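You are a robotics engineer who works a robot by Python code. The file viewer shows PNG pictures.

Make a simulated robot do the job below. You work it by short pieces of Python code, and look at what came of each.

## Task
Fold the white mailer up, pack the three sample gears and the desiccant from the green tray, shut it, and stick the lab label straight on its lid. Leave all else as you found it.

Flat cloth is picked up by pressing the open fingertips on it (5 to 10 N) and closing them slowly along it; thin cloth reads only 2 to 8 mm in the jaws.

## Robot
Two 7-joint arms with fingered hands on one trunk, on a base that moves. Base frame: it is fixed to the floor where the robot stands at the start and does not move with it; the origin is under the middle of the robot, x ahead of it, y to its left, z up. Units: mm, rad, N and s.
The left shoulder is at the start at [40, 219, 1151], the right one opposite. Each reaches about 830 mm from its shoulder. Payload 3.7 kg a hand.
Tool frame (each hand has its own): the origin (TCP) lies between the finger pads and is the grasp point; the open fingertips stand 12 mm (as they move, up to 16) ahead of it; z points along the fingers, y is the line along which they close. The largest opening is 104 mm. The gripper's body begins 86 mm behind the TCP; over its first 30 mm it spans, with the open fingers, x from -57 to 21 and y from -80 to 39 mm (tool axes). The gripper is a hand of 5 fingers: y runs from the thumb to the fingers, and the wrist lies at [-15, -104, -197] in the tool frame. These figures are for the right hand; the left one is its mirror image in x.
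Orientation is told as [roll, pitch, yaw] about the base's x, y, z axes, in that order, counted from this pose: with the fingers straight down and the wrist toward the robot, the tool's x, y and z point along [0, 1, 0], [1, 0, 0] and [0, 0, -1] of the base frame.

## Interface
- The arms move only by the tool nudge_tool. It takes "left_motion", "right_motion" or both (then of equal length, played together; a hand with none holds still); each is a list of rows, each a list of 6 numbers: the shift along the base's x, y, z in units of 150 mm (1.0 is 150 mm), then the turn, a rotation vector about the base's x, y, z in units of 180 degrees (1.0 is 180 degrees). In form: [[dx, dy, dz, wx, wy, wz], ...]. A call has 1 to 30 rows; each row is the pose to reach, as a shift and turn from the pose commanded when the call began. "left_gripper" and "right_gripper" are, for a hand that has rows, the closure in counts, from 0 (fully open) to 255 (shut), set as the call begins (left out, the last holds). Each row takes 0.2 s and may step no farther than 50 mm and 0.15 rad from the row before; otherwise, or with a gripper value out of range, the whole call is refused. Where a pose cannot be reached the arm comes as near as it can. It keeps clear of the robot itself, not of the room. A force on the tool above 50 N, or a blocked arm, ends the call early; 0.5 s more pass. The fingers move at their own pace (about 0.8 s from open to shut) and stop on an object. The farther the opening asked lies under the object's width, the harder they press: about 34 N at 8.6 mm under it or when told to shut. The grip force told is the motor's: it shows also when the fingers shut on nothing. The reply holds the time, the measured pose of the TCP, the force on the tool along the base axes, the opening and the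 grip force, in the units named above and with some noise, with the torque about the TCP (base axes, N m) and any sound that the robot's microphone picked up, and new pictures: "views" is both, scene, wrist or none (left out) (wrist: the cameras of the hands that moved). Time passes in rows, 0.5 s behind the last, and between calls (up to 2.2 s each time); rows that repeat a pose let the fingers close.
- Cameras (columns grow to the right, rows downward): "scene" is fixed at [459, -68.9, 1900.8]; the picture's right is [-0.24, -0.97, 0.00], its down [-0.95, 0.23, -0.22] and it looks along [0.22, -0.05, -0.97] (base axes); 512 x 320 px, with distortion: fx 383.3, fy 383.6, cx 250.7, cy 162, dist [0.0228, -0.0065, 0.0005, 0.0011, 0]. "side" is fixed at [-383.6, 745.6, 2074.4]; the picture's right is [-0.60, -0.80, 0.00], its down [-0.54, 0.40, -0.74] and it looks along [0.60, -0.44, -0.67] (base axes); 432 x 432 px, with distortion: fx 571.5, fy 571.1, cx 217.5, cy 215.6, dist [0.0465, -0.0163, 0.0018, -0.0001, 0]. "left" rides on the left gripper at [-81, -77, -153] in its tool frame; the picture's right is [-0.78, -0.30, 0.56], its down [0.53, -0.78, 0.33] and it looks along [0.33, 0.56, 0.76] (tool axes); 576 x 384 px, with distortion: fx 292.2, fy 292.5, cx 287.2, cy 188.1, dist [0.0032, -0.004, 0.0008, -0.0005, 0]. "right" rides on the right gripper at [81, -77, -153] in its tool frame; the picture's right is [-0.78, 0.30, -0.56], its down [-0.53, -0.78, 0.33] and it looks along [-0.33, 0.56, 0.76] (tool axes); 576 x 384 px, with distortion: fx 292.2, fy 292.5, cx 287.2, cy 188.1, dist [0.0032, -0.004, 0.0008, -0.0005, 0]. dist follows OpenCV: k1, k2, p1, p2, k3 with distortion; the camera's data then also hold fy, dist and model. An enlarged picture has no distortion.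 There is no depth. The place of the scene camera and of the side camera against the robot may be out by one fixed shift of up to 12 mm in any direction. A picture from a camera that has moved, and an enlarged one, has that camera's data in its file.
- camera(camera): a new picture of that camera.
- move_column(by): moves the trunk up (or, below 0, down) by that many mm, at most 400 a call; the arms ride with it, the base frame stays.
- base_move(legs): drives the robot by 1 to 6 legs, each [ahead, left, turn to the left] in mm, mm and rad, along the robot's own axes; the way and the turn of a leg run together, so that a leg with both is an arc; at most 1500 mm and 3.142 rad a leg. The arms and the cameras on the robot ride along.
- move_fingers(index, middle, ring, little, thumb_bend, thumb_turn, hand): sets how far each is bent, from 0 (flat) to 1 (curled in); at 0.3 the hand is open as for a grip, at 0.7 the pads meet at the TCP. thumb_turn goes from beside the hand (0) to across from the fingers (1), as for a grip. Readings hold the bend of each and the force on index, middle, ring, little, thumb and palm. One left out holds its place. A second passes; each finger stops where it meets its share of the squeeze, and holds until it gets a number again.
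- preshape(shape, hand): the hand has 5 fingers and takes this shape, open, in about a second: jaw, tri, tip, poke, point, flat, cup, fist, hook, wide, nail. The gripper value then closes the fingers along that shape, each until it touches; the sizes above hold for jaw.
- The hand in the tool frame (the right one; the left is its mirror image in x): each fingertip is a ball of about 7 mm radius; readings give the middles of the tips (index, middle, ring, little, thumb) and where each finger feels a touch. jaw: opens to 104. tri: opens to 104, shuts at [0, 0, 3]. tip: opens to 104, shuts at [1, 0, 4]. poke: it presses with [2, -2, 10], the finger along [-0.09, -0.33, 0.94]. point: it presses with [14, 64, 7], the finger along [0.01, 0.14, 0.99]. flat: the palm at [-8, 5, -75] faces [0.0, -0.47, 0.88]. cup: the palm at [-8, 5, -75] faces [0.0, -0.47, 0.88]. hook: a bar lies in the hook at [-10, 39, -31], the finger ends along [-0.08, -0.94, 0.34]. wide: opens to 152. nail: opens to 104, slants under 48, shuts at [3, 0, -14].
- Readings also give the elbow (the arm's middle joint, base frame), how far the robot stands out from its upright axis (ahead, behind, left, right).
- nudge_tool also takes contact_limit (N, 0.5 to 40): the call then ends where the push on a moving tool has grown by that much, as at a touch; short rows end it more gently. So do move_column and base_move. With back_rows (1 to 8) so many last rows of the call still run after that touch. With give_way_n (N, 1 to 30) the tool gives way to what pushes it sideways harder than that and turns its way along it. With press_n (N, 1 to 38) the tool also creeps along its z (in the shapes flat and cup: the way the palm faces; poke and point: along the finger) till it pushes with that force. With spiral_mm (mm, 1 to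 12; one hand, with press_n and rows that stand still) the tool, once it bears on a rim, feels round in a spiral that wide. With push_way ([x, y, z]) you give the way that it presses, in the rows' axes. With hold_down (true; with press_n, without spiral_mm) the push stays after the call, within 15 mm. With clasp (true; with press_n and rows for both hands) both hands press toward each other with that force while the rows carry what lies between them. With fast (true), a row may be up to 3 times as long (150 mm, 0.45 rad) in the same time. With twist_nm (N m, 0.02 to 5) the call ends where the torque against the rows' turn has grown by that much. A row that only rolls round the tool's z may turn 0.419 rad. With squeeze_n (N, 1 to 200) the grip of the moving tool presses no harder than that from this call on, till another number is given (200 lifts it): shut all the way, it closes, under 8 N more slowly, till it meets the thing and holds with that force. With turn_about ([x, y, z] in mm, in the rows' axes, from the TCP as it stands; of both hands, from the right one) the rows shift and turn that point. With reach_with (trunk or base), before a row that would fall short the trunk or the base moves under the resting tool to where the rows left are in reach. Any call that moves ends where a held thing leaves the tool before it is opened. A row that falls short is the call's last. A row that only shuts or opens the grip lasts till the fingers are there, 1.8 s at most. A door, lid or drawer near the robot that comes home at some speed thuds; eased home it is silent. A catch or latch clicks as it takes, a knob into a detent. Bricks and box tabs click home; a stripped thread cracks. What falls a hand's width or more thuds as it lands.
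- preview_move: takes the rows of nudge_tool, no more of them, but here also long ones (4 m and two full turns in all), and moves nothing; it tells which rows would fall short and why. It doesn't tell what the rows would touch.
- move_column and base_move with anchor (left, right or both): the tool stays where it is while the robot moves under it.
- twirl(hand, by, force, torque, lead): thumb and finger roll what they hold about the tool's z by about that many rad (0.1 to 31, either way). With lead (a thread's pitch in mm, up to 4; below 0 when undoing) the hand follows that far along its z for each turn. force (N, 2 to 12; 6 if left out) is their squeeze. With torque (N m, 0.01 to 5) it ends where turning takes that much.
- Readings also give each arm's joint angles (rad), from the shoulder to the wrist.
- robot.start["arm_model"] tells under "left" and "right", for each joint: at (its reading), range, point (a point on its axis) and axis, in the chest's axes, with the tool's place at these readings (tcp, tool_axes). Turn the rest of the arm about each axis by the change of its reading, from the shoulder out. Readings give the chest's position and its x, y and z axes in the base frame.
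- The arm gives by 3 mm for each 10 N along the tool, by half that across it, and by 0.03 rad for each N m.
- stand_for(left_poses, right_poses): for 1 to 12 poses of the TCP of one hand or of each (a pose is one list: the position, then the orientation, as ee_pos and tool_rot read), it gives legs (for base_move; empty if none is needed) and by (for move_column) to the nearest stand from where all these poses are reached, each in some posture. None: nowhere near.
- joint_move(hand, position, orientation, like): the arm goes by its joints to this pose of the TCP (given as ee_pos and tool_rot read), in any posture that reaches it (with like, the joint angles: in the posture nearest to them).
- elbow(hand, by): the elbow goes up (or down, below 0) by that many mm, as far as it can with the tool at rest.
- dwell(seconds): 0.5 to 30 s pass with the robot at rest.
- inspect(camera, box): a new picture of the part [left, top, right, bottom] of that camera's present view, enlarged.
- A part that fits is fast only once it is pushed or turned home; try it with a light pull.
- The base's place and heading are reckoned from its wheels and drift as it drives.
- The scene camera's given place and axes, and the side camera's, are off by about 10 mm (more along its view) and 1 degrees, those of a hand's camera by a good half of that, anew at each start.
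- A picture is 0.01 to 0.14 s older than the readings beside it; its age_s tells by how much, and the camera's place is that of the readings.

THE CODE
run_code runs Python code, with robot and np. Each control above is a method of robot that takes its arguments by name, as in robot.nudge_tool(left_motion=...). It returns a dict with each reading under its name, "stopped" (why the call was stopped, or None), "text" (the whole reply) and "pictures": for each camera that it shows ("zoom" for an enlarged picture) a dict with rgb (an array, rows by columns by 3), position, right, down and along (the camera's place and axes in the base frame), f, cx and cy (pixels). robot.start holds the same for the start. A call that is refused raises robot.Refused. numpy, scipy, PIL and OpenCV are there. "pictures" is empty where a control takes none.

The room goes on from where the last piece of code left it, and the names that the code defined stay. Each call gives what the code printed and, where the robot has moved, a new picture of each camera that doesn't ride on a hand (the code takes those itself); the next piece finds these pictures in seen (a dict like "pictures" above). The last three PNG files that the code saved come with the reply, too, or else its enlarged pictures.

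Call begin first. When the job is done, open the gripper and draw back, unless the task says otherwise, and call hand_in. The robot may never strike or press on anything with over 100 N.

Request:
begin()

```text
The code runs in /workdir/runs/start0.
clock: 0.0
left_ee_pos: [488.1, -64.2, 1028.2]
left_tool_rot: [0.002, 0.002, 0.0]
left_ft_force: [0.0, -0.5, -0.4]
left_torque: [-0.01, 0.02, 0.01]
left_width: 103.7
left_grip_force: 0.0
left_shape: jaw
left_bend: [0.3, 0.3, 0.3, 0.3, 0.3, 0.97]
left_finger forces: [0.0, 0.0, 0.0, 0.1, 0.0, 0.1]
left_fingertips: [[-5.2, 57.5, 3.1], [10.7, 60.2, 4.4], [27.7, 60.3, 0.4], [42.4, 57.1, -18.9], [-0.6, -58.9, 2.3]]
left_joint angles: [1.571, 0.119, -1.325, 1.67, -2.206, 1.756, -1.731]
left_elbow: [357.6, 238.7, 1152.9]
right_ee_pos: [354.1, -427.7, 1044.4]
right_tool_rot: [0.0, 0.002, 0.0]
right_ft_force: [-0.7, -0.1, -0.5]
right_torque: [-0.01, 0.02, 0.05]
right_width: 103.6
right_grip_force: 0.1
right_shape: jaw
right_bend: [0.3, 0.3, 0.3, 0.3, 0.3, 0.97]
right_finger forces: [0.0, 0.0, 0.1, 0.1, 0.0, 0.0]
right_fingertips: [[6.4, 58.2, 2.7], [-11.1, 59.0, 3.8], [-27.9, 58.8, -0.7], [-43.3, 56.8, -19.1], [-0.4, -58.8, 1.2]]
right_joint angles: [0.157, 1.066, 0.632, 2.183, 1.243, -1.885, 0.286]
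right_elbow: [76.4, -503.9, 1010.5]
trunk travel left (down, up): [-388.0, 84.0]
robot x, y, heading: [1.0, -2.0, 0.001]
stands out: [564.0, 352.0, 292.0, 576.0]
chest position: [1.6, -2.3, 1149.8]
chest axes: [[1.0, 0.0, -0.0015], [0.0, 1.0, 0.0022], [0.0015, -0.0022, 1.0]]
at 0 s; pictures: scene, side
```

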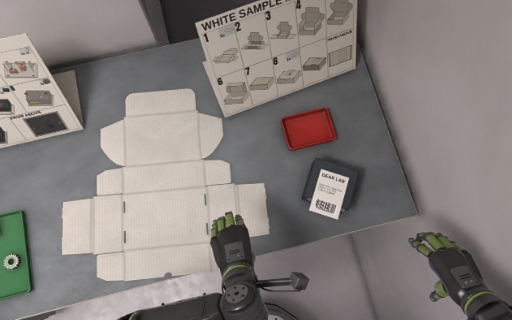

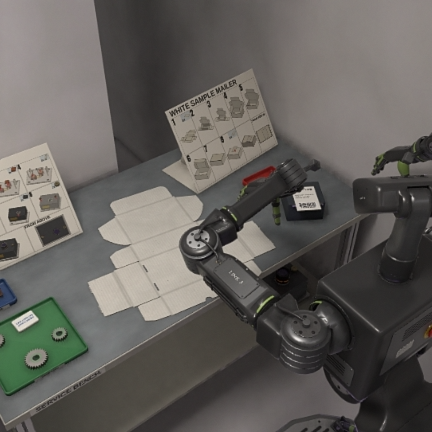

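```python
import numpy as np, cv2
from PIL import Image
print(robot.start.keys())
print(robot.start['arm_model'])
def save(p,name):
    Image.fromarray(p['rgb']).save(name)
r=robot.inspect(camera='scene',box=[190,0,370,120]); save(r['pictures']['zoom'],'a.png'); print(r['text'])
r=robot.inspect(camera='side',box=[155,60,290,200]); save(r['pictures']['zoom'],'b.png')
r=robot.inspect(camera='scene',box=[40,70,300,300]); save(r['pictures']['zoom'],'c.png')
print({k:v for k,v in r['pictures']['zoom'].items() if k!='rgb'}, r['pictures']['zoom']['rgb'].shape)
```

```text
dict_keys(['stopped', 'text', 'clock', 'left_ee_pos', 'left_tool_rot', 'left_ft_force', 'left_torque', 'left_width', 'left_grip_force', 'left_shape', 'left_bend', 'left_finger forces', 'left_fingertips', 'left_joint angles', 'left_elbow', 'right_ee_pos', 'right_tool_rot', 'right_ft_force', 'right_torque', 'right_width', 'right_grip_force', 'right_shape', 'right_bend', 'right_finger forces', 'right_fingertips', 'right_joint angles', 'right_elbow', 'trunk travel left (down, up)', 'robot x, y, heading', 'stands out', 'chest position', 'chest axes', 'pictures', 'arm_model'])
{'left': {'at': [1.57045, 0.11851, -1.32418, 1.67045, -2.2054, 1.75545, -1.73189], 'range': [[-1.15192, 2.96706], [-0.40143, 2.56563], [-2.56563, 2.56563], [0.03491, 2.51327], [-2.86234, 2.86234], [-2.00713, 2.00713], [-3.00197, 3.00197]], 'point': [[38.3, 153.1, 0.3], [38.3, 221.6, 0.2], [132.7, 232.9, 0.3], [355.5, 239.9, 5.4], [376.9, 149.5, 28.8], [379.9, -43.5, 77.6], [413.1, -43.7, 33.7]], 'axis': [[0.0, -1.0, 0.0022], [-0.0011, 0.0022, 1.0], [-0.993, -0.1183, -0.0009], [0.03, -0.2444, -0.9692], [-0.015, 0.9694, -0.245], [0.7871, 0.1626, 0.595], [-0.6034, 0.0027, 0.7974]], 'slides': [False, False, False, False, False, False, False], 'tcp':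 [484.7, -59.2, -119.4], 'tool_axes': [[0.0, 1.0, -0.0034], [1.0, 0.0001, 0.002], [0.002, -0.0034, -1.0]]}, 'right': {'at': [0.15725, 1.06657, 0.63181, 2.18376, 1.24337, -1.8853, 0.28711], 'range': [[-1.15192, 2.96706], [-0.40143, 2.56563], [-2.56563, 2.56563], [0.03491, 2.51327], [-2.86234, 2.86234], [-2.00713, 2.00713], [-3.00197, 3.00197]], 'point': [[38.2, -148.1, 1.0], [38.2, -216.7, 1.1], [45.5, -300.1, -44.1], [76.8, -500.4, -136.8], [136.9, -492.5, -62.7], [244.6, -438.4, 95.8], [277.8, -438.5, 51.9]], 'axis': [[0.0, -1.0, 0.0022], [-0.9874, -0.0003, -0.1582], [0.0764, -0.8766, -0.4752], [-0.6949, -0.3886, 0.605], [0.5409, 0.272, 0.7959], [0.2252, -0.9586, 0.1745], [0.6033, -0.0034, -0.7975]], 'slides': [False, False, False, False, False, False, False], 'tcp': [349.4, -424.2, -101.3], 'tool_axes': [[0.0006, 1.0, -0.0038], [1.0, -0.0006, 0.0018], [0.0018, -0.0038, -1.0]]}}
2.68 times; it has an f, cx and cy of its own
{'position': array([ 459. ,  -68.9, 1900.8]), 'right': array([-0.2362, -0.9717,  0.    ]), 'down': array([-0.9469,  0.2302, -0.2244]), 'along': array([ 0.2181, -0.053 , -0.9745]), 'f': 535.0, 'cx': 361.3, 'cy': 128.1, 'age_s': 0.053} (320, 512, 3)
at 0 s; pictures: a.png, b.png, c.png
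```

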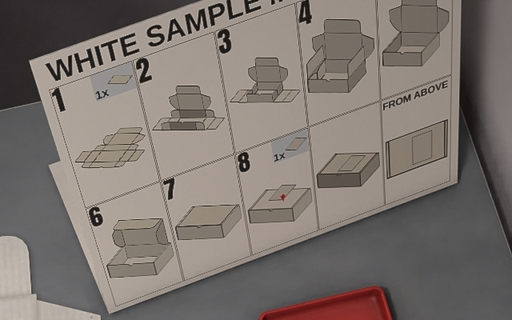

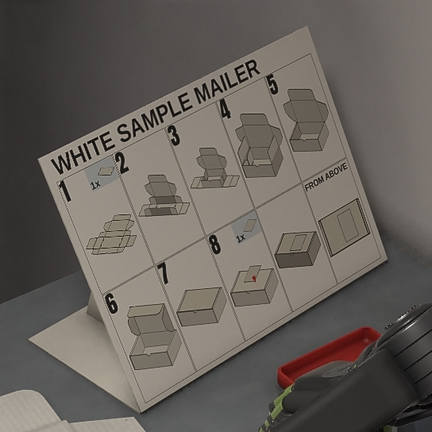

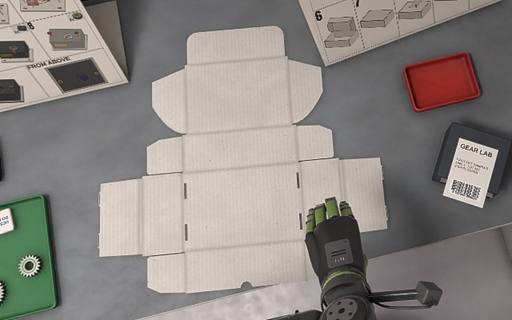

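```python
def zoom(cam,box):
    return robot.inspect(camera=cam,box=[int(v) for v in box])['pictures']['zoom']
def mosaic(ims,cols,name,scale=1):
    ims=[i['rgb'] if isinstance(i,dict) else i for i in ims]
    h=max(i.shape[0] for i in ims); w=max(i.shape[1] for i in ims)
    rows=(len(ims)+cols-1)//cols
    M=np.zeros((rows*h,cols*w,3),np.uint8)
    for k,i in enumerate(ims):
        M[(k//cols)*h:(k//cols)*h+i.shape[0],(k%cols)*w:(k%cols)*w+i.shape[1]]=i
    if scale!=1: M=cv2.resize(M,None,fx=scale,fy=scale,interpolation=cv2.INTER_CUBIC)
    Image.fromarray(M).save(name)
ims=[zoom('scene',b) for b in ([205,25,275,70],[255,5,325,50],[295,0,365,45],[212,68,282,112],[255,50,325,95],[300,30,370,75])]
mosaic(ims,2,'a.png',1.3)
ims=[zoom('side',b) for b in ([170,105,225,160],[215,80,270,135],[180,135,235,190],[225,110,280,165])]
mosaic(ims,2,'b.png',1.3)
ims=[zoom('side',b) for b in ([0,280,120,400],[0,140,130,270],[270,165,340,235],[75,170,285,330])]
mosaic(ims,2,'c.png',1.3)
```

```text
at 0 s; pictures: a.png, b.png, c.png
```

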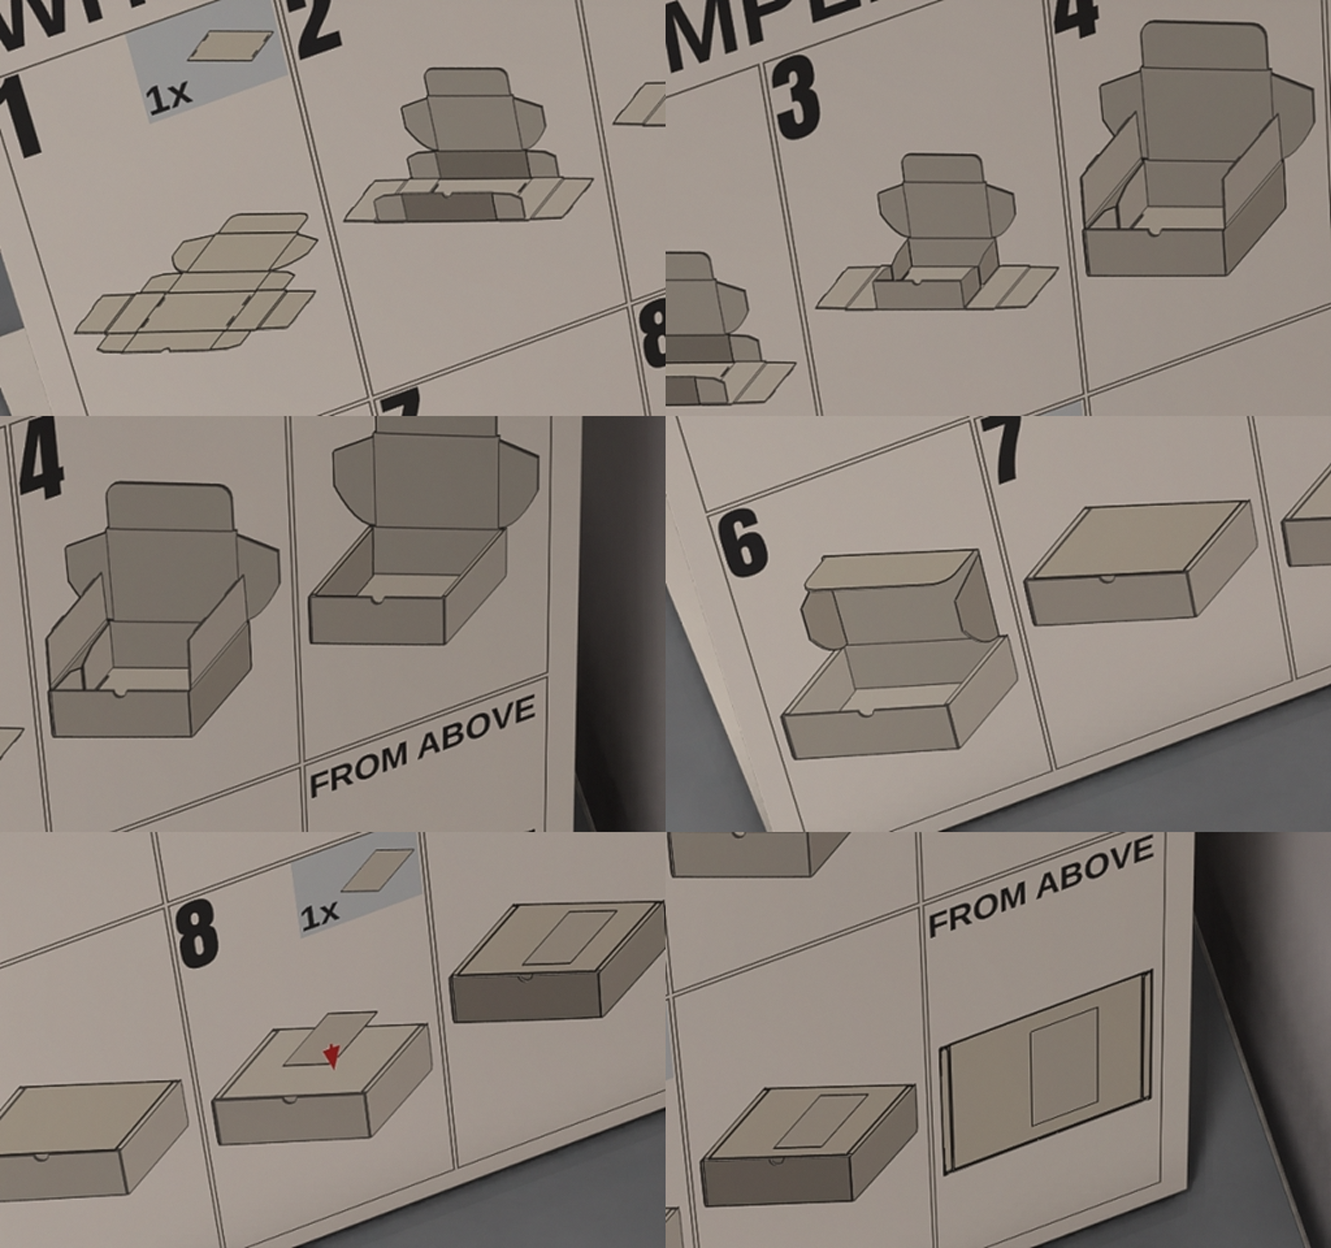

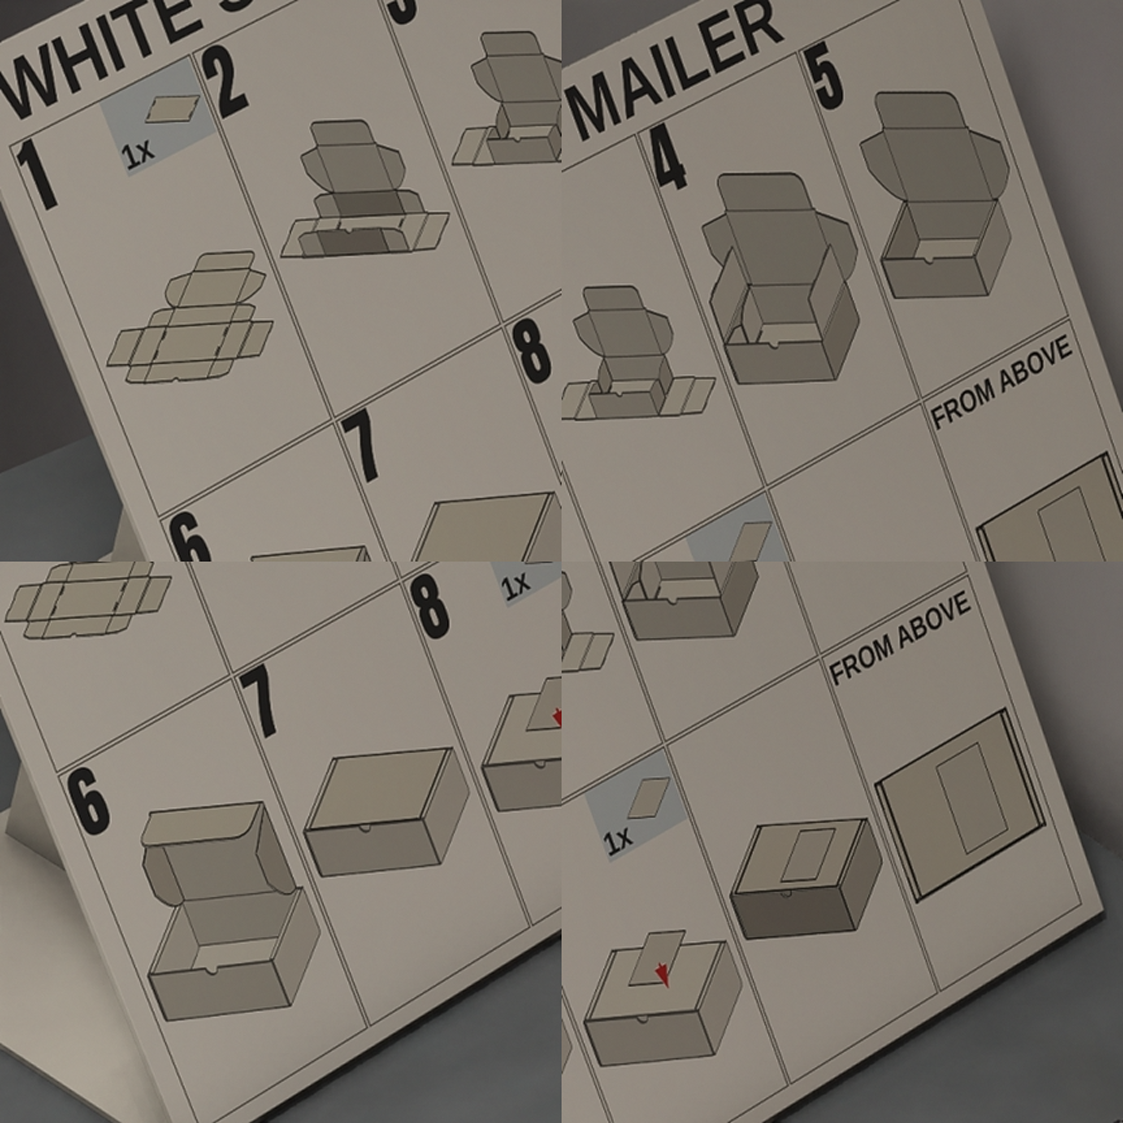

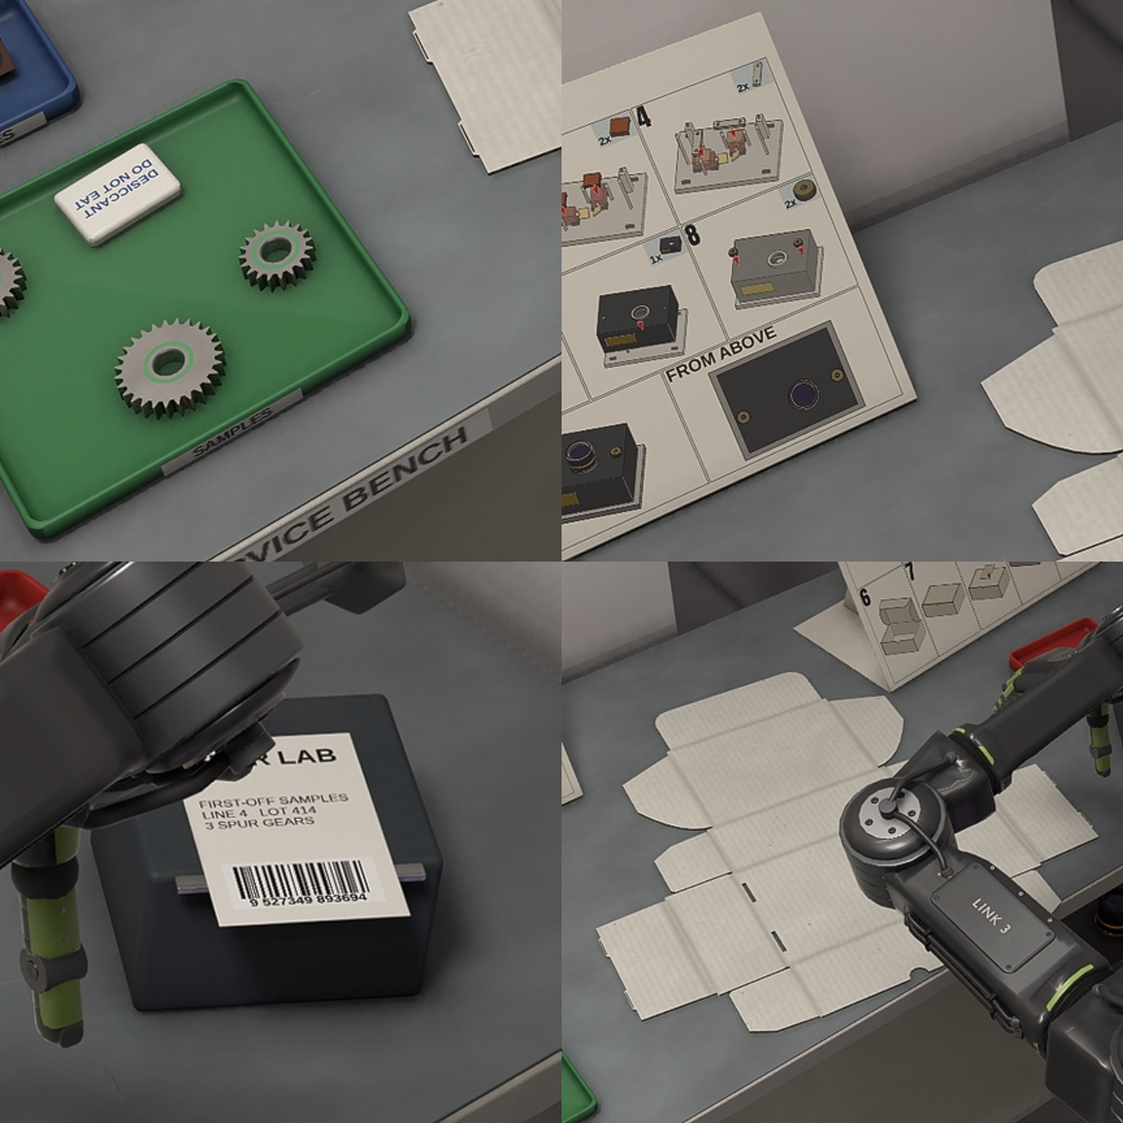

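```python
import time
from scipy.spatial.transform import Rotation as Rot
R0=np.array([[0,1,0],[1,0,0],[0,0,-1.]]).T
def rpy2R(rpy): return Rot.from_euler('xyz',rpy).as_matrix()@R0
def R2rpy(R): return Rot.from_matrix(R@R0.T).as_euler('xyz')
for c in ['scene','side','left','right']:
    r=robot.camera(camera=c); p=r['pictures'][c]
    print(c,{k:v for k,v in p.items() if k!='rgb'})
    if c in('left','right'): save(p,c+'.png')
print(r.keys())
print(r['text'])
```

```text
scene {'position': array([ 459. ,  -68.9, 1900.8]), 'right': array([-0.2362, -0.9717,  0.    ]), 'down': array([-0.9469,  0.2302, -0.2244]), 'along': array([ 0.2181, -0.053 , -0.9745]), 'f': 383.3, 'cx': 250.7, 'cy': 162.0, 'fy': 383.6, 'dist': array([ 0.0228, -0.0065,  0.0005,  0.0011,  0.    ]), 'model': 'radial', 'age_s': 0.053}
side {'position': array([-383.6,  745.6, 2074.4]), 'right': array([-0.5962, -0.8029,  0.    ]), 'down': array([-0.5356,  0.3977, -0.745 ]), 'along': array([ 0.5981, -0.4441, -0.6671]), 'f': 571.5, 'cx': 217.5, 'cy': 215.6, 'fy': 571.1, 'dist': array([ 0.0465, -0.0163,  0.0018, -0.0001,  0.    ]), 'model': 'radial', 'age_s': 0.049}
left {'position': array([ 411.5, -145. , 1180.9]), 'right': array([-0.2964, -0.7751, -0.5579]), 'down': array([-0.777 ,  0.5355, -0.331 ]), 'along': array([ 0.5553,  0.3354, -0.7609]), 'f': 292.2, 'cx': 287.2, 'cy': 188.1, 'fy': 292.5, 'dist': array([ 0.0032, -0.004 ,  0.0008, -0.0005,  0.    ]), 'model': 'radial', 'age_s': 0.024}
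right {'position': array([ 275.1, -346.1, 1197.4]), 'right': array([ 0.2969, -0.7764,  0.556 ]), 'down': array([-0.7783, -0.5341, -0.3302]), 'along': array([ 0.5533, -0.3347, -0.7628]), 'f': 292.2, 'cx': 287.2, 'cy': 188.1, 'fy': 292.5, 'dist': array([ 0.0032, -0.004 ,  0.0008, -0.0005,  0.    ]), 'model': 'radial', 'age_s': 0.015}
dict_keys(['stopped', 'text', 'taken', 'pictures'])
taken
at 0 s; pictures: left.png, right.png
```

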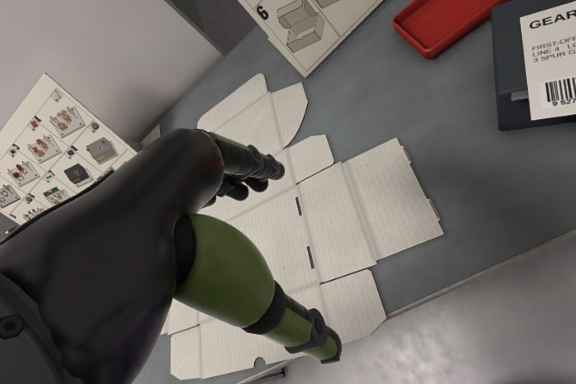

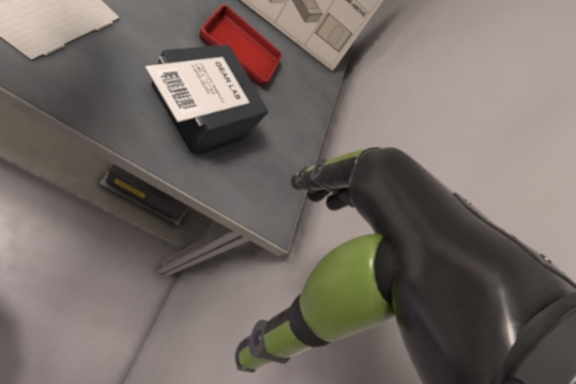

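```python
S={}   # last readings
CMD={} # commanded pose per hand (pos,R)
def upd(r):
    for k,v in r.items():
        if k not in('pictures','text'): S[k]=v
    return r
upd(robot.start)
def pose(h): return np.array(S[h+'_ee_pos'],float), rpy2R(S[h+'_tool_rot'])
def sync(h=None):
    for k in ([h] if h else ['left','right']): CMD[k]=pose(k)
sync()
def brief(r,hs=('left','right')):
    s='t=%.1f stopped=%s'%(S['clock'],r.get('stopped'))
    for h in hs:
        s+='\n %s p=%s rpy=%s F=%s w=%.1f g=%.1f ff=%s'%(h,np.round(S[h+'_ee_pos'],1).tolist(),np.round(S[h+'_tool_rot'],3).tolist(),S[h+'_ft_force'],S[h+'_width'],S[h+'_grip_force'],S[h+'_finger forces'])
    for l in r['text'].split('\n'):
        key=l.split(':')[0]
        if key not in robot.start and l.strip(): s+='\n  | '+l
    print(s)
def interp(p0,Ra,p1,Rb,n):
    rv=Rot.from_matrix(Rb@Ra.T).as_rotvec()
    return [(p0+(p1-p0)*t, Rot.from_rotvec(rv*t).as_matrix()@Ra) for t in np.arange(1,n+1)/n]
def nsteps(p0,Ra,p1,Rb,step,rstep):
    return max(1,int(np.ceil(np.linalg.norm(p1-p0)/step-1e-6)),int(np.ceil(Rot.from_matrix(Rb@Ra.T).magnitude()/rstep-1e-6)))
def rows_of(h,poses):
    p0,Ra=CMD[h]
    return [list(map(float,np.r_[(p-p0)/150, Rot.from_matrix(R@Ra.T).as_rotvec()/np.pi])) for p,R in poses]
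def play(paths,quiet=False,grip={},**kw):
    # paths: {hand:[(p,R),...]} equal length
    n=len(next(iter(paths.values())))
    for i in range(0,n,30):
        a=dict(kw)
        for h,ps in paths.items():
            a[h+'_motion']=rows_of(h,ps[i:i+30])
            if h in grip: a[h+'_gripper']=grip[h]
        r=upd(robot.nudge_tool(**a))
        for h,ps in paths.items():
            CMD[h]=ps[i:i+30][-1]
        if r['stopped'] or 'press_n' in kw or 'give_way_n' in kw:
            for h in paths: sync(h)
        else:
            for h in paths:
                e=np.linalg.norm(pose(h)[0]-CMD[h][0]); er=Rot.from_matrix(pose(h)[1]@CMD[h][1].T).magnitude()
                if e>6 or er>0.06: print('!! %s off by %.1f mm %.3f rad'%(h,e,er))
        if r['stopped']: break
    if not quiet: brief(r,tuple(paths))
    return r
def path(h,wps,step=35,rstep=0.12):
    p0,Ra=CMD[h]; out=[]
    for w in wps:
        p1=np.array(w[0],float) if w[0] is not None else p0
        Rb=w[1] if w[1] is not None else Ra
        if np.shape(Rb)==(3,): Rb=rpy2R(Rb)
        out+=interp(p0,Ra,p1,Rb,nsteps(p0,Ra,p1,Rb,step,rstep)); p0,Ra=p1,Rb
    return out
def go(h,p=None,R=None,step=35,rstep=0.12,g=None,hold=0,**kw):
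    ps=path(h,[(p,R)],step,rstep); ps+= [ps[-1]]*hold
    return play({h:ps},grip=({h:g} if g is not None else {}),**kw)
def prev(h,wps):
    ps=[]
    p0,Ra=CMD[h]
    for p,R in wps:
        if np.shape(R)==(3,): R=rpy2R(R)
        ps.append((np.array(p,float),R))
    r=robot.preview_move(**{h+'_motion':rows_of(h,ps)}); print(r['text']); return r
def cam(c): return robot.camera(camera=c)['pictures'][c]
def ray(p,uv):
    uv=np.array(uv,float).reshape(-1,1,2)
    K=np.array([[p['f'],0,p['cx']],[0,p.get('fy',p['f']),p['cy']],[0,0,1.]])
    n=cv2.undistortPoints(uv,K,np.array(p.get('dist',np.zeros(5)),float)).reshape(-1,2)
    d=n[:,:1]*p['right']+n[:,1:]*p['down']+p['along']
    return d/np.linalg.norm(d,axis=1,keepdims=True)
def onz(p,uv,z):
    d=ray(p,uv); o=np.array(p['position']); return o+d*((z-o[2])/d[:,2:3])
def proj(p,X):
    X=np.array(X,float).reshape(-1,3)-p['position']
    c=np.c_[X@p['right'],X@p['down'],X@p['along']]
    K=np.array([[p['f'],0,p['cx']],[0,p.get('fy',p['f']),p['cy']],[0,0,1.]])
    return cv2.projectPoints(c,np.zeros(3),np.zeros(3),K,np.array(p.get('dist',np.zeros(5)),float))[0].reshape(-1,2)
def tri(obs):
    A=np.zeros((3,3));b=np.zeros(3)
    for p,uv in obs:
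        d=ray(p,uv)[0];M=np.eye(3)-np.outer(d,d);A+=M;b+=M@p['position']
    X=np.linalg.solve(A,b)
    return X,[float(np.linalg.norm(np.cross(X-p['position'],ray(p,uv)[0]))) for p,uv in obs]
np.set_printoptions(precision=2,suppress=True,linewidth=150)
prev('left',[([400,100,1080],[0,0,0]),([350,430,1080],[0,0,0])])
r=play({'left':path('left',[([420,100,1070],None),([350,430,1070],None)])})
print(r['text'])
```

```text
every row is in reach
left fingertips at the last pose, as now bent (base frame): [[407.0, 426.0, 1078.0], [408.0, 443.0, 1077.0], [409.0, 460.0, 1081.0], [406.0, 475.0, 1100.0], [290.0, 432.0, 1079.0]]
t=3.9 stopped=None
 left p=[349.3, 432.7, 1072.3] rpy=[0.0, 0.0, 0.0] F=[-0.3, 0.2, 0.3] w=104.0 g=0.0 ff=[0.1, 0.1, 0.0, 0.0, 0.0, 0.0]
  | left joints allow a turn about the tool's z of: [0.175, -1.047]
clock: 3.9
left_ee_pos: [349.3, 432.7, 1072.3]
left_tool_rot: [0.0, 0.0, 0.0]
left_ft_force: [-0.3, 0.2, 0.3]
left_torque: [-0.02, 0.01, 0.03]
left_width: 104.0
left_grip_force: 0.0
left_shape: jaw
left_bend: [0.3, 0.3, 0.3, 0.3, 0.3, 0.97]
left_finger forces: [0.1, 0.1, 0.0, 0.0, 0.0, 0.0]
left_fingertips: [[-5.2, 57.5, 3.1], [10.7, 60.2, 4.4], [27.7, 60.3, 0.4], [42.4, 57.1, -18.9], [-0.6, -58.9, 2.3]]
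left_joint angles: [1.618, 1.791, -1.162, 2.136, -1.56, 1.354, -2.772]
left_elbow: [-11.0, 531.6, 1154.4]
right_ee_pos: [351.0, -428.3, 1045.3]
right_tool_rot: [0.0, 0.002, 0.0]
right_ft_force: [0.4, 0.3, 0.6]
right_torque: [0.02, -0.03, 0.01]
right_width: 103.6
right_grip_force: 0.1
right_shape: jaw
right_bend: [0.3, 0.3, 0.3, 0.3, 0.3, 0.97]
right_finger forces: [0.0, 0.1, 0.1, 0.0, 0.0, 0.0]
right_fingertips: [[6.4, 58.2, 2.7], [-11.1, 59.0, 3.8], [-27.9, 58.8, -0.7], [-43.3, 56.8, -19.1], [-0.4, -58.8, 1.2]]
right_joint angles: [0.161, 1.068, 0.63, 2.176, 1.244, -1.885, 0.284]
right_elbow: [76.9, -503.6, 1011.9]
left joints allow a turn about the tool's z of: [0.175, -1.047]
trunk travel left (down, up): [-388.0, 84.0]
robot x, y, heading: [1.0, -2.0, 0.001]
stands out: [428.0, 354.0, 597.0, 574.0]
chest position: [-0.1, -0.2, 1148.2]
chest axes: [[1.0, 0.0, 0.0], [0.0, 1.0, 0.0], [0.0, 0.0, 1.0]]
at 4 s; pictures: scene, side
```

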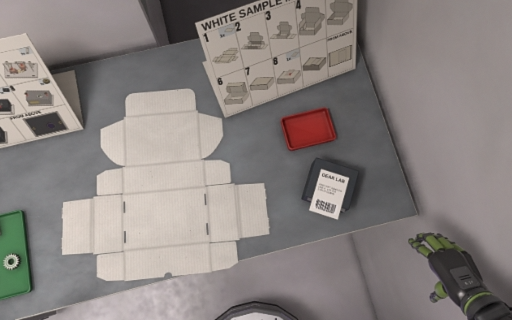

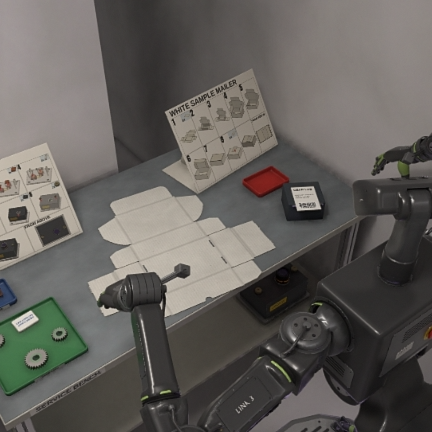

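```python
Z={}
Z['a']=zoom('scene',[55,175,175,290]); Z['b']=zoom('scene',[160,165,280,285]); Z['c']=zoom('scene',[85,80,245,200])
for k in 'abc':
    print(Z[k]['rgb'].shape, Z[k]['f'])
def big(p,name,s=2): Image.fromarray(cv2.resize(p['rgb'],None,fx=s,fy=s,interpolation=cv2.INTER_CUBIC)).save(name)
for k in 'abc': big(Z[k],k+'.png',2)
p0=robot.start['pictures']
print(tri([(p0['scene'],(415.5,214)),(cam('right'),(286,252))]))
print(tri([(p0['scene'],(62,201.5)),(p0['side'],(87.5,282))]))
print(tri([(p0['scene'],(63,254.5)),(p0['side'],(104.5,317))]))
print(tri([(p0['scene'],(222,116.5)),(p0['side'],(197,194))]))
```

```text
(320, 512, 3) 1070.5
(320, 512, 3) 1025.6
(320, 512, 3) 1023.5
(array([ 447.05, -543.07,  820.73]), [3.7948413805293217, 3.794841380529394])
(array([705.16, 397.4 , 855.75]), [2.733782550040844, 2.7337825500411044])
(array([566.95, 415.89, 852.15]), [0.5528900438871701, 0.552890043887144])
(array([843.65, -78.25, 850.16]), [1.4906153250083607, 1.4906153250083602])
at 4 s; pictures: a.png, b.png, c.png
```

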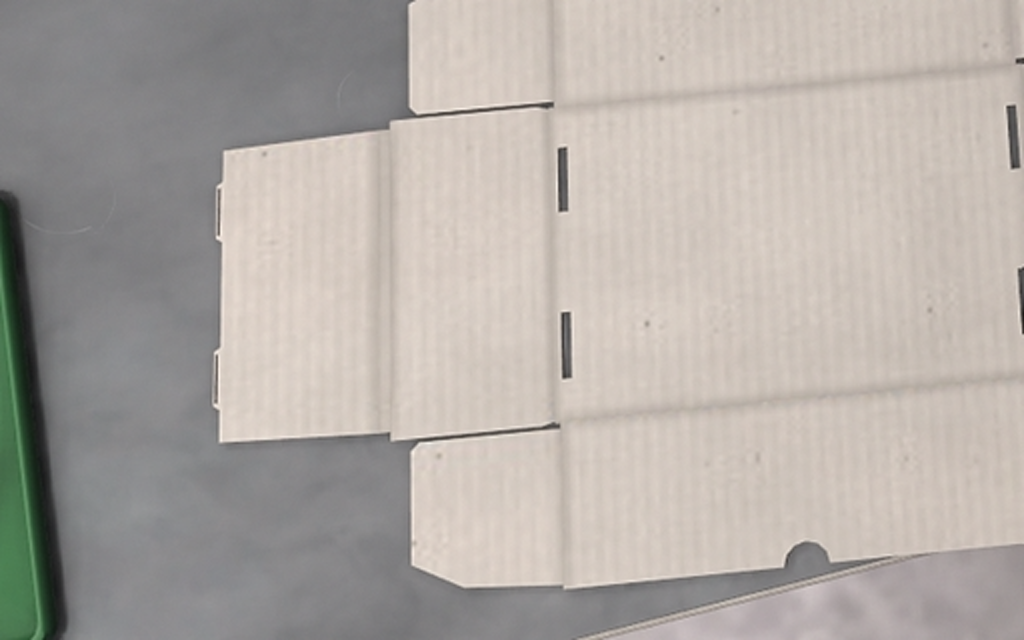

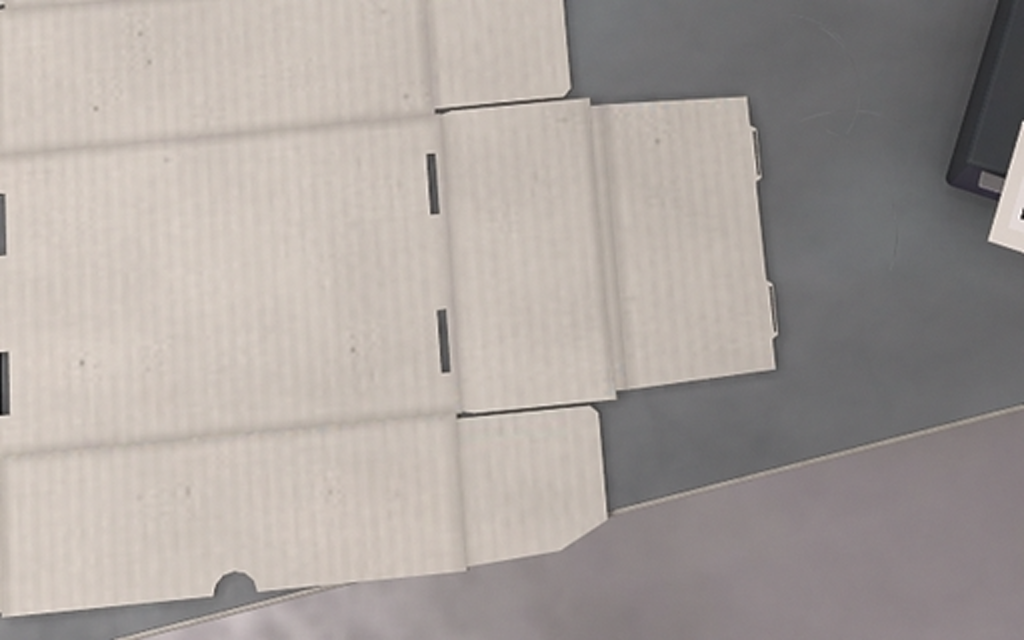

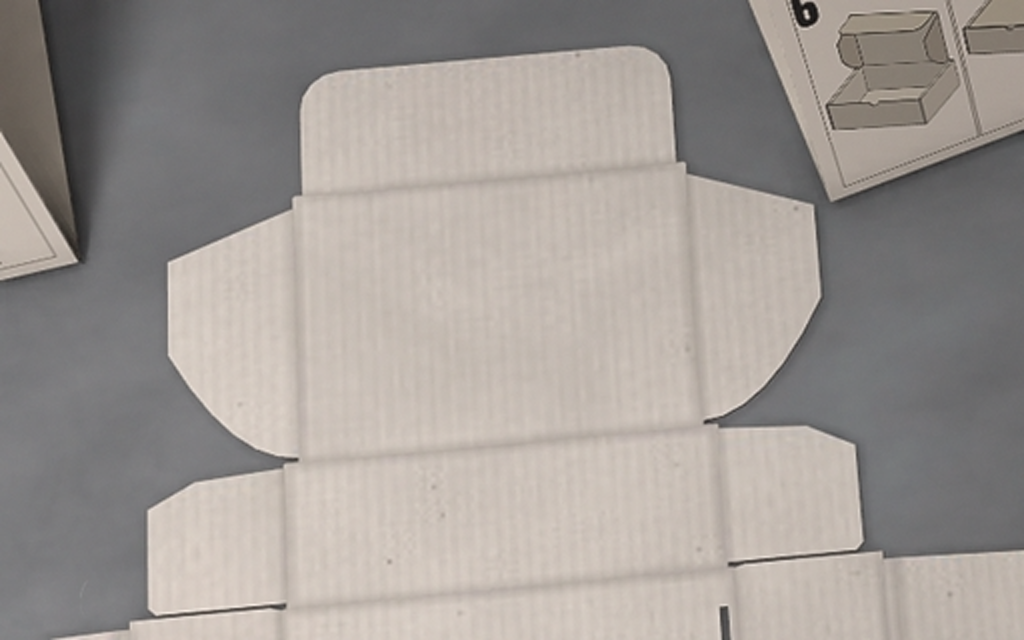

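```python
def onz2(p,uv,z,s=2): return onz(p,(np.array(uv,float)+0.5)/s-0.5,z)
pts={'a':dict(baseBL=(553,106),baseFL=(560,424),sideL_B=(390,121),sideL_F=(391,440),innL_B=(223,151),innL_F=(219,442),earFL1=(411,452),earFL2=(411,565),earFL3=(464,588),frontTL=(564,589),slotL1a=(562,147),slotL1b=(563,211),slotL2a=(566,312),slotL2b=(567,378),notch=(807,565),tabL1a=(216,188),tabL1b=(216,237),edge1=(580,638),edge2=(900,556)),
'b':dict(baseBR=(437,111),baseFR=(457,415),sideR_B=(590,99),sideR_F=(616,399),innR_B=(747,97),innR_F=(775,369),frontTR=(466,571),earFR2=(607,518),slotR1a=(431,154),slotR1b=(435,213),slotR2a=(441,310),slotR2b=(446,372),edge3=(1020,406)),
'c':dict(backTL=(285,464),backTR=(718,424),lidBL=(298,460),lidBR=(705,422),lidTL=(293,197),lidTR=(685,162),tuckL0=(302,195),tuckR0=(676,163),tuckT1=(335,71),tuckT2=(630,45),wingL1=(167,263),wingL2=(168,354),wingR1=(814,204),wingR2=(821,297),earBL1=(148,510),earBL2=(149,608),earBR1=(856,445),earBR2=(862,543),cardcorner=(833,201),card2corner=(79,263))}
W={}
for k in pts:
    for n,uv in pts[k].items(): W[n]=onz2(Z[k],uv,850)[0]
c=(W['baseBL']+W['baseFL']+W['baseBR']+W['baseFR'])/4
v=(W['baseBL']+W['baseFL']-W['baseBR']-W['baseFR']); v/=np.linalg.norm(v); u=np.array([v[1],-v[0],0])
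print(c,u,np.degrees(np.arctan2(u[1],u[0])))
for n,X in W.items(): print(n,X[:2],'  local',np.array([(X-c)@u,(X-c)@v]))
```

```text
[597.7  135.55 850.  ] [ 0.99 -0.14  0.  ] -8.149042776948642
baseBL [690.11 238.33]   local [ 76.91 114.85]
baseFL [537.84 260.11]   local [-76.91 114.82]
sideL_B [701.74 317.7 ]   local [ 77.17 195.06]
sideL_F [549.53 339.72]   local [-76.62 195.29]
innL_B [706.4 399.7]   local [ 70.16 276.89]
innL_F [568.   419.63]   local [-69.67 277.  ]
earFL1 [541.75 331.27]   local [-83.13 185.82]
earFL2 [490.37 338.98]   local [-135.08  186.17]
earFL3 [474.17 316.31]   local [-147.9   161.43]
frontTL [462.62 270.69]   local [-152.87  114.63]
slotL1a [668.97 237.35]   local [ 56.12 110.88]
slotL1b [637.83 242.03]   local [ 24.63 111.1 ]
slotL2a [589.36 248.62]   local [-24.28 110.75]
slotL2b [558.34 253.3 ]   local [-55.65 110.99]
notch [446.28 157.6 ]   local [-153.01    0.37]
tabL1a [689.09 405.39]   local [ 52.22 280.07]
tabL1b [665.3  408.47]   local [ 28.23 279.75]
edge1 [439.12 267.03]   local [-175.61  107.68]
edge2 [439.93 114.19]   local [-153.15  -43.5 ]
baseBR [658.02  10.49]   local [  77.44 -115.24]
baseFR [504.82  33.26]   local [ -77.44 -114.42]
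sideR_B [645.42 -68.  ]   local [  76.09 -194.72]
sideR_F [493.65 -46.03]   local [ -77.26 -194.49]
innR_B [ 627.2  -147.43]   local [  69.31 -275.94]
innR_F [ 489.15 -127.29]   local [ -70.19 -275.57]
frontTR [430.17  44.98]   local [-153.  -113.4]
earFR2 [438.38 -28.39]   local [-134.47 -184.86]
slotR1a [636.8   18.23]   local [  55.34 -110.59]
slotR1b [606.53  22.64]   local [  24.75 -110.52]
slotR2a [557.68  30.04]   local [ -24.65 -110.11]
slotR2b [526.86  34.13]   local [ -55.75 -110.44]
edge3 [ 442.4  -242.27]   local [-100.17 -396.02]
backTL [765.11 226.24]   local [152.87 113.51]
backTR [732.52   0.74]   local [ 152.57 -114.33]
lidBL [765.63 219.25]   local [154.37 106.67]
lidBR [735.2    7.18]   local [ 154.31 -107.58]
lidTL [910.42 197.87]   local [300.73 106.02]
lidTR [879.94 -12.49]   local [ 300.38 -106.54]
tuckL0 [910.4  192.95]   local [301.41 101.14]
tuckR0 [880.53  -7.62]   local [ 300.27 -101.63]
tuckT1 [977.2  163.45]   local [371.71  81.42]
tuckT2 [953.95   2.89]   local [371.46 -80.82]
wingL1 [889.42 269.8 ]   local [269.74 174.25]
wingL2 [839.02 276.92]   local [218.85 174.15]
wingR1 [839.9  -75.35]   local [ 269.65 -174.43]
wingR2 [787.83 -67.46]   local [ 216.99 -174.01]
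earBL1 [757.69 299.82]   local [135.09 185.29]
earBL2 [706.38 306.99]   local [ 83.28 185.12]
earBR1 [704.25 -67.45]   local [ 134.25 -185.85]
earBR2 [652.53 -58.76]   local [  81.82 -184.57]
cardcorner [839.14 -85.72]   local [ 270.37 -184.8 ]
card2corner [900.58 315.74]   local [274.29 221.31]
at 4 s; pictures: none, as the robot has not moved
```

```python
r=upd(robot.base_move(legs=[[0,130,0]])); sync(); print(r['text'])
AM=robot.start['arm_model']
def fk(h,q,chest=None,full=False):
    m=AM[h]; T=np.eye(4); pts=[]
    for i in range(7):
        a=np.array(m['axis'][i],float); a/=np.linalg.norm(a); p=np.array(m['point'][i],float)
        pts.append((T@np.r_[p,1])[:3])
        Rm=Rot.from_rotvec(a*(q[i]-m['at'][i])).as_matrix(); Ti=np.eye(4); Ti[:3,:3]=Rm; Ti[:3,3]=p-Rm@p
        T=T@Ti
    p=(T@np.r_[m['tcp'],1])[:3]; R=T[:3,:3]@np.array(m['tool_axes']).T
    cp=np.array(S['chest position']) if chest is None else chest; Rc=np.array(S['chest axes']).T
    if full: return cp+Rc@p,Rc@R,[cp+Rc@x for x in pts]
    return cp+Rc@p,Rc@R
for h in('left','right'):
    p,R=fk(h,S[h+'_joint angles']); print(p,R2rpy(R),pose(h)[0])
```

```text
clock: 5.7
left_ee_pos: [347.7, 563.6, 1070.3]
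left_tool_rot: [-0.001, 0.0, 0.005]
left_ft_force: [0.2, 0.1, -0.7]
left_torque: [-0.02, -0.03, 0.03]
left_width: 104.0
left_grip_force: 0.2
left_shape: jaw
left_bend: [0.3, 0.3, 0.3, 0.3, 0.3, 0.97]
left_finger forces: [0.1, 0.0, 0.0, 0.0, 0.0, 0.1]
left_fingertips: [[-5.2, 57.5, 3.1], [10.7, 60.2, 4.4], [27.7, 60.3, 0.4], [42.4, 57.1, -18.9], [-0.6, -58.9, 2.3]]
left_joint angles: [1.618, 1.791, -1.162, 2.136, -1.562, 1.356, -2.77]
left_elbow: [-14.8, 663.5, 1153.9]
right_ee_pos: [353.4, -296.6, 1047.4]
right_tool_rot: [-0.002, 0.002, 0.002]
right_ft_force: [-0.9, 0.3, -0.3]
right_torque: [0.01, 0.0, -0.03]
right_width: 103.6
right_grip_force: 0.0
right_shape: jaw
right_bend: [0.3, 0.3, 0.3, 0.3, 0.3, 0.97]
right_finger forces: [0.0, 0.1, 0.0, 0.0, 0.1, 0.1]
right_fingertips: [[6.4, 58.2, 2.7], [-11.1, 59.0, 3.8], [-27.9, 58.8, -0.7], [-43.3, 56.8, -19.1], [-0.4, -58.8, 1.2]]
right_joint angles: [0.161, 1.068, 0.63, 2.176, 1.244, -1.885, 0.284]
right_elbow: [81.7, -373.9, 1011.4]
trunk travel left (down, up): [-386.0, 85.0]
robot x, y, heading: [-3.7, 127.4, 0.004]
stands out: [428.0, 354.0, 598.0, 573.0]
chest position: [-0.7, 129.3, 1148.5]
chest axes: [[1.0, 0.0027, 0.0001], [-0.0027, 1.0, -0.0012], [-0.0001, 0.0012, 1.0]]
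[ 345.5   565.53 1071.05] [-0. -0.  0.] [ 347.7  563.6 1070.3]
[ 350.65 -295.48 1048.32] [-0. -0.  0.] [ 353.4 -296.6 1047.4]
at 6 s; pictures: scene, side
```

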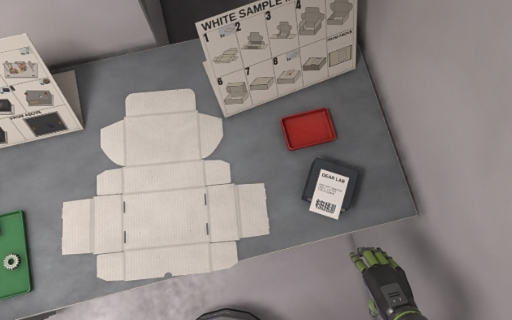

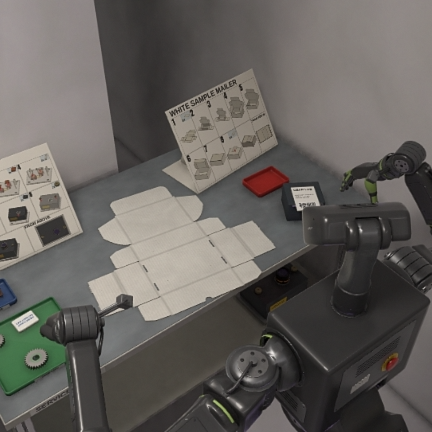

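```python
for i in range(4):
    r=upd(robot.dwell(seconds=0.5)); print(S['left_ee_pos'],S['right_ee_pos'],S['robot x, y, heading'],S['chest position'],S['left_tool_rot'],S['left_ft_force'])
sync()
def go2(L=None,Rr=None,step=35,rstep=0.12,hold=0,grip={},**kw):
    # L,Rr: lists of waypoints; resampled to equal length
    P={}
    if L is not None: P['left']=path('left',L,step,rstep)
    if Rr is not None: P['right']=path('right',Rr,step,rstep)
    n=max(len(v) for v in P.values())+hold
    for h in P: P[h]=P[h]+[P[h][-1]]*(n-len(P[h]))
    return play(P,grip=grip,**kw)
r=go2([([520,400,1050],[0,0,0])],[([520,-130,1050],[0,0,0])])
V=[]
for c in('left','right'):
    p=cam(c); V.append((c,p,pose(c))); save(p,c+'.png')
```

```text
[349.0, 562.4, 1071.3] [353.7, -297.6, 1046.1] [-3.7, 127.3, 0.004] [0.1, 128.4, 1150.1] [-0.001, 0.002, 0.005] [-0.4, -0.1, -0.6]
[349.1, 562.2, 1071.4] [353.7, -297.8, 1045.9] [-3.7, 127.3, 0.004] [0.1, 128.2, 1150.1] [-0.001, 0.002, 0.005] [0.3, 1.2, 0.4]
[349.1, 562.2, 1071.4] [353.7, -297.7, 1045.9] [-3.7, 127.3, 0.004] [0.1, 128.3, 1150.1] [-0.001, 0.002, 0.005] [0.3, 0.2, -0.6]
[349.1, 562.2, 1071.4] [353.7, -297.7, 1045.9] [-3.7, 127.3, 0.004] [0.1, 128.3, 1150.1] [-0.001, 0.002, 0.005] [0.0, -0.3, 0.0]
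t=9.8 stopped=None
 left p=[517.1, 396.9, 1049.9] rpy=[0.001, 0.002, 0.005] F=[-0.3, 0.4, -0.1] w=104.0 g=0.0 ff=[0.1, 0.0, 0.0, 0.0, 0.1, 0.0]
 right p=[519.5, -130.7, 1050.5] rpy=[0.0, 0.002, 0.002] F=[-0.6, -0.4, 0.1] w=103.8 g=0.0 ff=[0.1, 0.0, 0.1, 0.0, 0.0, 0.1]
  | left joints allow a turn about the tool's z of: [0.524, -2.618]
  | right joints allow a turn about the tool's z of: [2.618, -2.269]
at 10 s; pictures: scene, side, left.png, right.png
```

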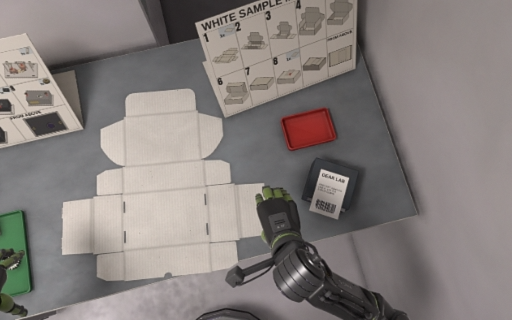

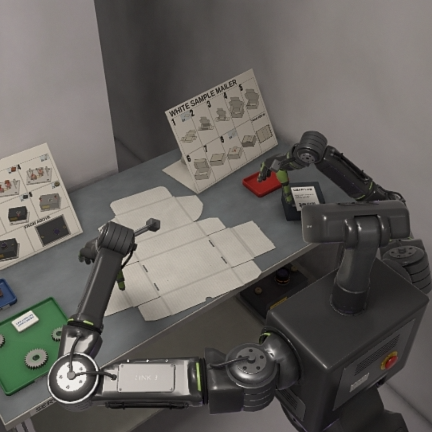

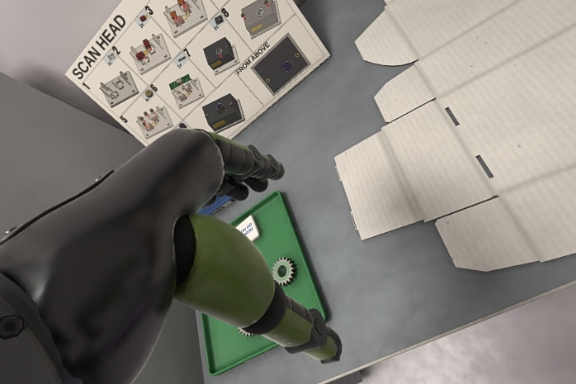

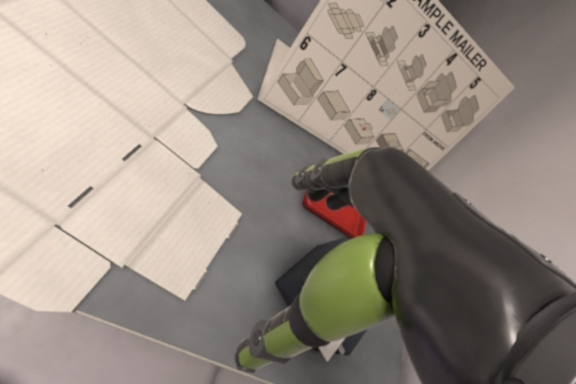

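```python
def view(c):
    upd(robot.dwell(seconds=0.5)); p=cam(c); V.append((c,p,pose(c))); return p
ims=[]
for Lp,Lr,Rp,Rr in [([500,330,1000],[0,0,-0.5],[500,-60,1000],[0,0,0.5]),
                    ([560,330,1100],[0,0,-1.0],[560,-80,1100],[0,0,1.0]),
                    ([470,300,1060],[0,-0.3,-0.2],[470,-40,1060],[0,-0.3,0.2]),
                    ([620,380,980],[-0.3,0,-0.6],[620,-110,980],[0.3,0,0.6])]:
    r=go2([(Lp,Lr)],[(Rp,Rr)])
    ims+=[view('left'),view('right')]
mosaic(ims,2,'a.png')
print(S['left_joint angles'],S['right_joint angles'])
```

```text
t=11.9 stopped=None
 left p=[498.9, 330.5, 1000.5] rpy=[-0.001, -0.002, -0.501] F=[0.7, -0.6, 0.1] w=104.0 g=0.0 ff=[0.0, 0.1, 0.0, 0.0, 0.0, 0.0]
 right p=[500.1, -60.5, 1002.3] rpy=[-0.003, 0.003, 0.5] F=[0.2, -0.3, 0.6] w=103.8 g=0.1 ff=[0.0, 0.0, 0.1, 0.0, 0.0, 0.1]
  | left joints allow a turn about the tool's z of: [0.175, -5.934]
  | right joints allow a turn about the tool's z of: [2.967, -3.142]
!! left off by 74.5 mm 0.320 rad
!! right off by 68.7 mm 0.297 rad
t=13.8 stopped=None
 left p=[519.1, 329.2, 1037.7] rpy=[-0.002, 0.0, -0.68] F=[0.1, -0.2, -0.4] w=104.0 g=0.1 ff=[0.1, 0.0, 0.1, 0.1, 0.0, 0.0]
 right p=[525.6, -69.6, 1041.5] rpy=[0.001, 0.0, 0.703] F=[-0.7, -0.2, 0.6] w=103.8 g=0.0 ff=[0.0, 0.0, 0.0, 0.0, 0.0, 0.0]
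  | left hand out of reach, approached as far as the arm can: row 2 (row 2: joint 7 at its end (1 is at the shoulder); short by 5.0 mm and 0.017 rad)
  | left joints allow a turn about the tool's z of: [0.0, -3.316]
  | right joints allow a turn about the tool's z of: [3.316, -1.745]
!! left off by 74.5 mm 0.319 rad
!! right off by 70.3 mm 0.296 rad
t=17.1 stopped=None
 left p=[429.3, 300.5, 997.6] rpy=[-0.092, -0.285, 0.133] F=[0.4, 0.2, 0.6] w=104.0 g=0.0 ff=[0.0, 0.0, 0.0, 0.1, 0.1, 0.0]
 right p=[432.4, -28.8, 1001.7] rpy=[0.093, -0.291, -0.109] F=[-0.1, 0.0, 0.4] w=103.8 g=0.0 ff=[0.0, 0.0, 0.1, 0.0, 0.0, 0.0]
  | left joints allow a turn about the tool's z of: [1.047, -5.061]
  | right joints allow a turn about the tool's z of: [0.175, -4.538]
!! left off by 72.4 mm 0.321 rad
!! right off by 71.3 mm 0.303 rad
t=20.4 stopped=None
 left p=[582.5, 377.6, 918.1] rpy=[-0.284, 0.093, -0.292] F=[0.4, 0.3, 0.2] w=104.0 g=0.1 ff=[0.0, 0.0, 0.0, 0.0, 0.1, 0.0]
 right p=[582.6, -101.4, 919.9] rpy=[0.287, 0.088, 0.31] F=[-0.4, -1.1, -0.6] w=103.8 g=0.0 ff=[0.1, 0.0, 0.1, 0.0, 0.0, 0.1]
  | left joints allow a turn about the tool's z of: [0.0, -2.269]
  | right joints allow a turn about the tool's z of: [2.269, -1.222]
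[1.351, 0.901, -1.367, 1.388, -1.56, 0.981, -2.901] [0.909, 0.658, -0.562, 1.417, 1.131, -1.382, 0.182]
at 21 s; pictures: scene, side, a.png
```

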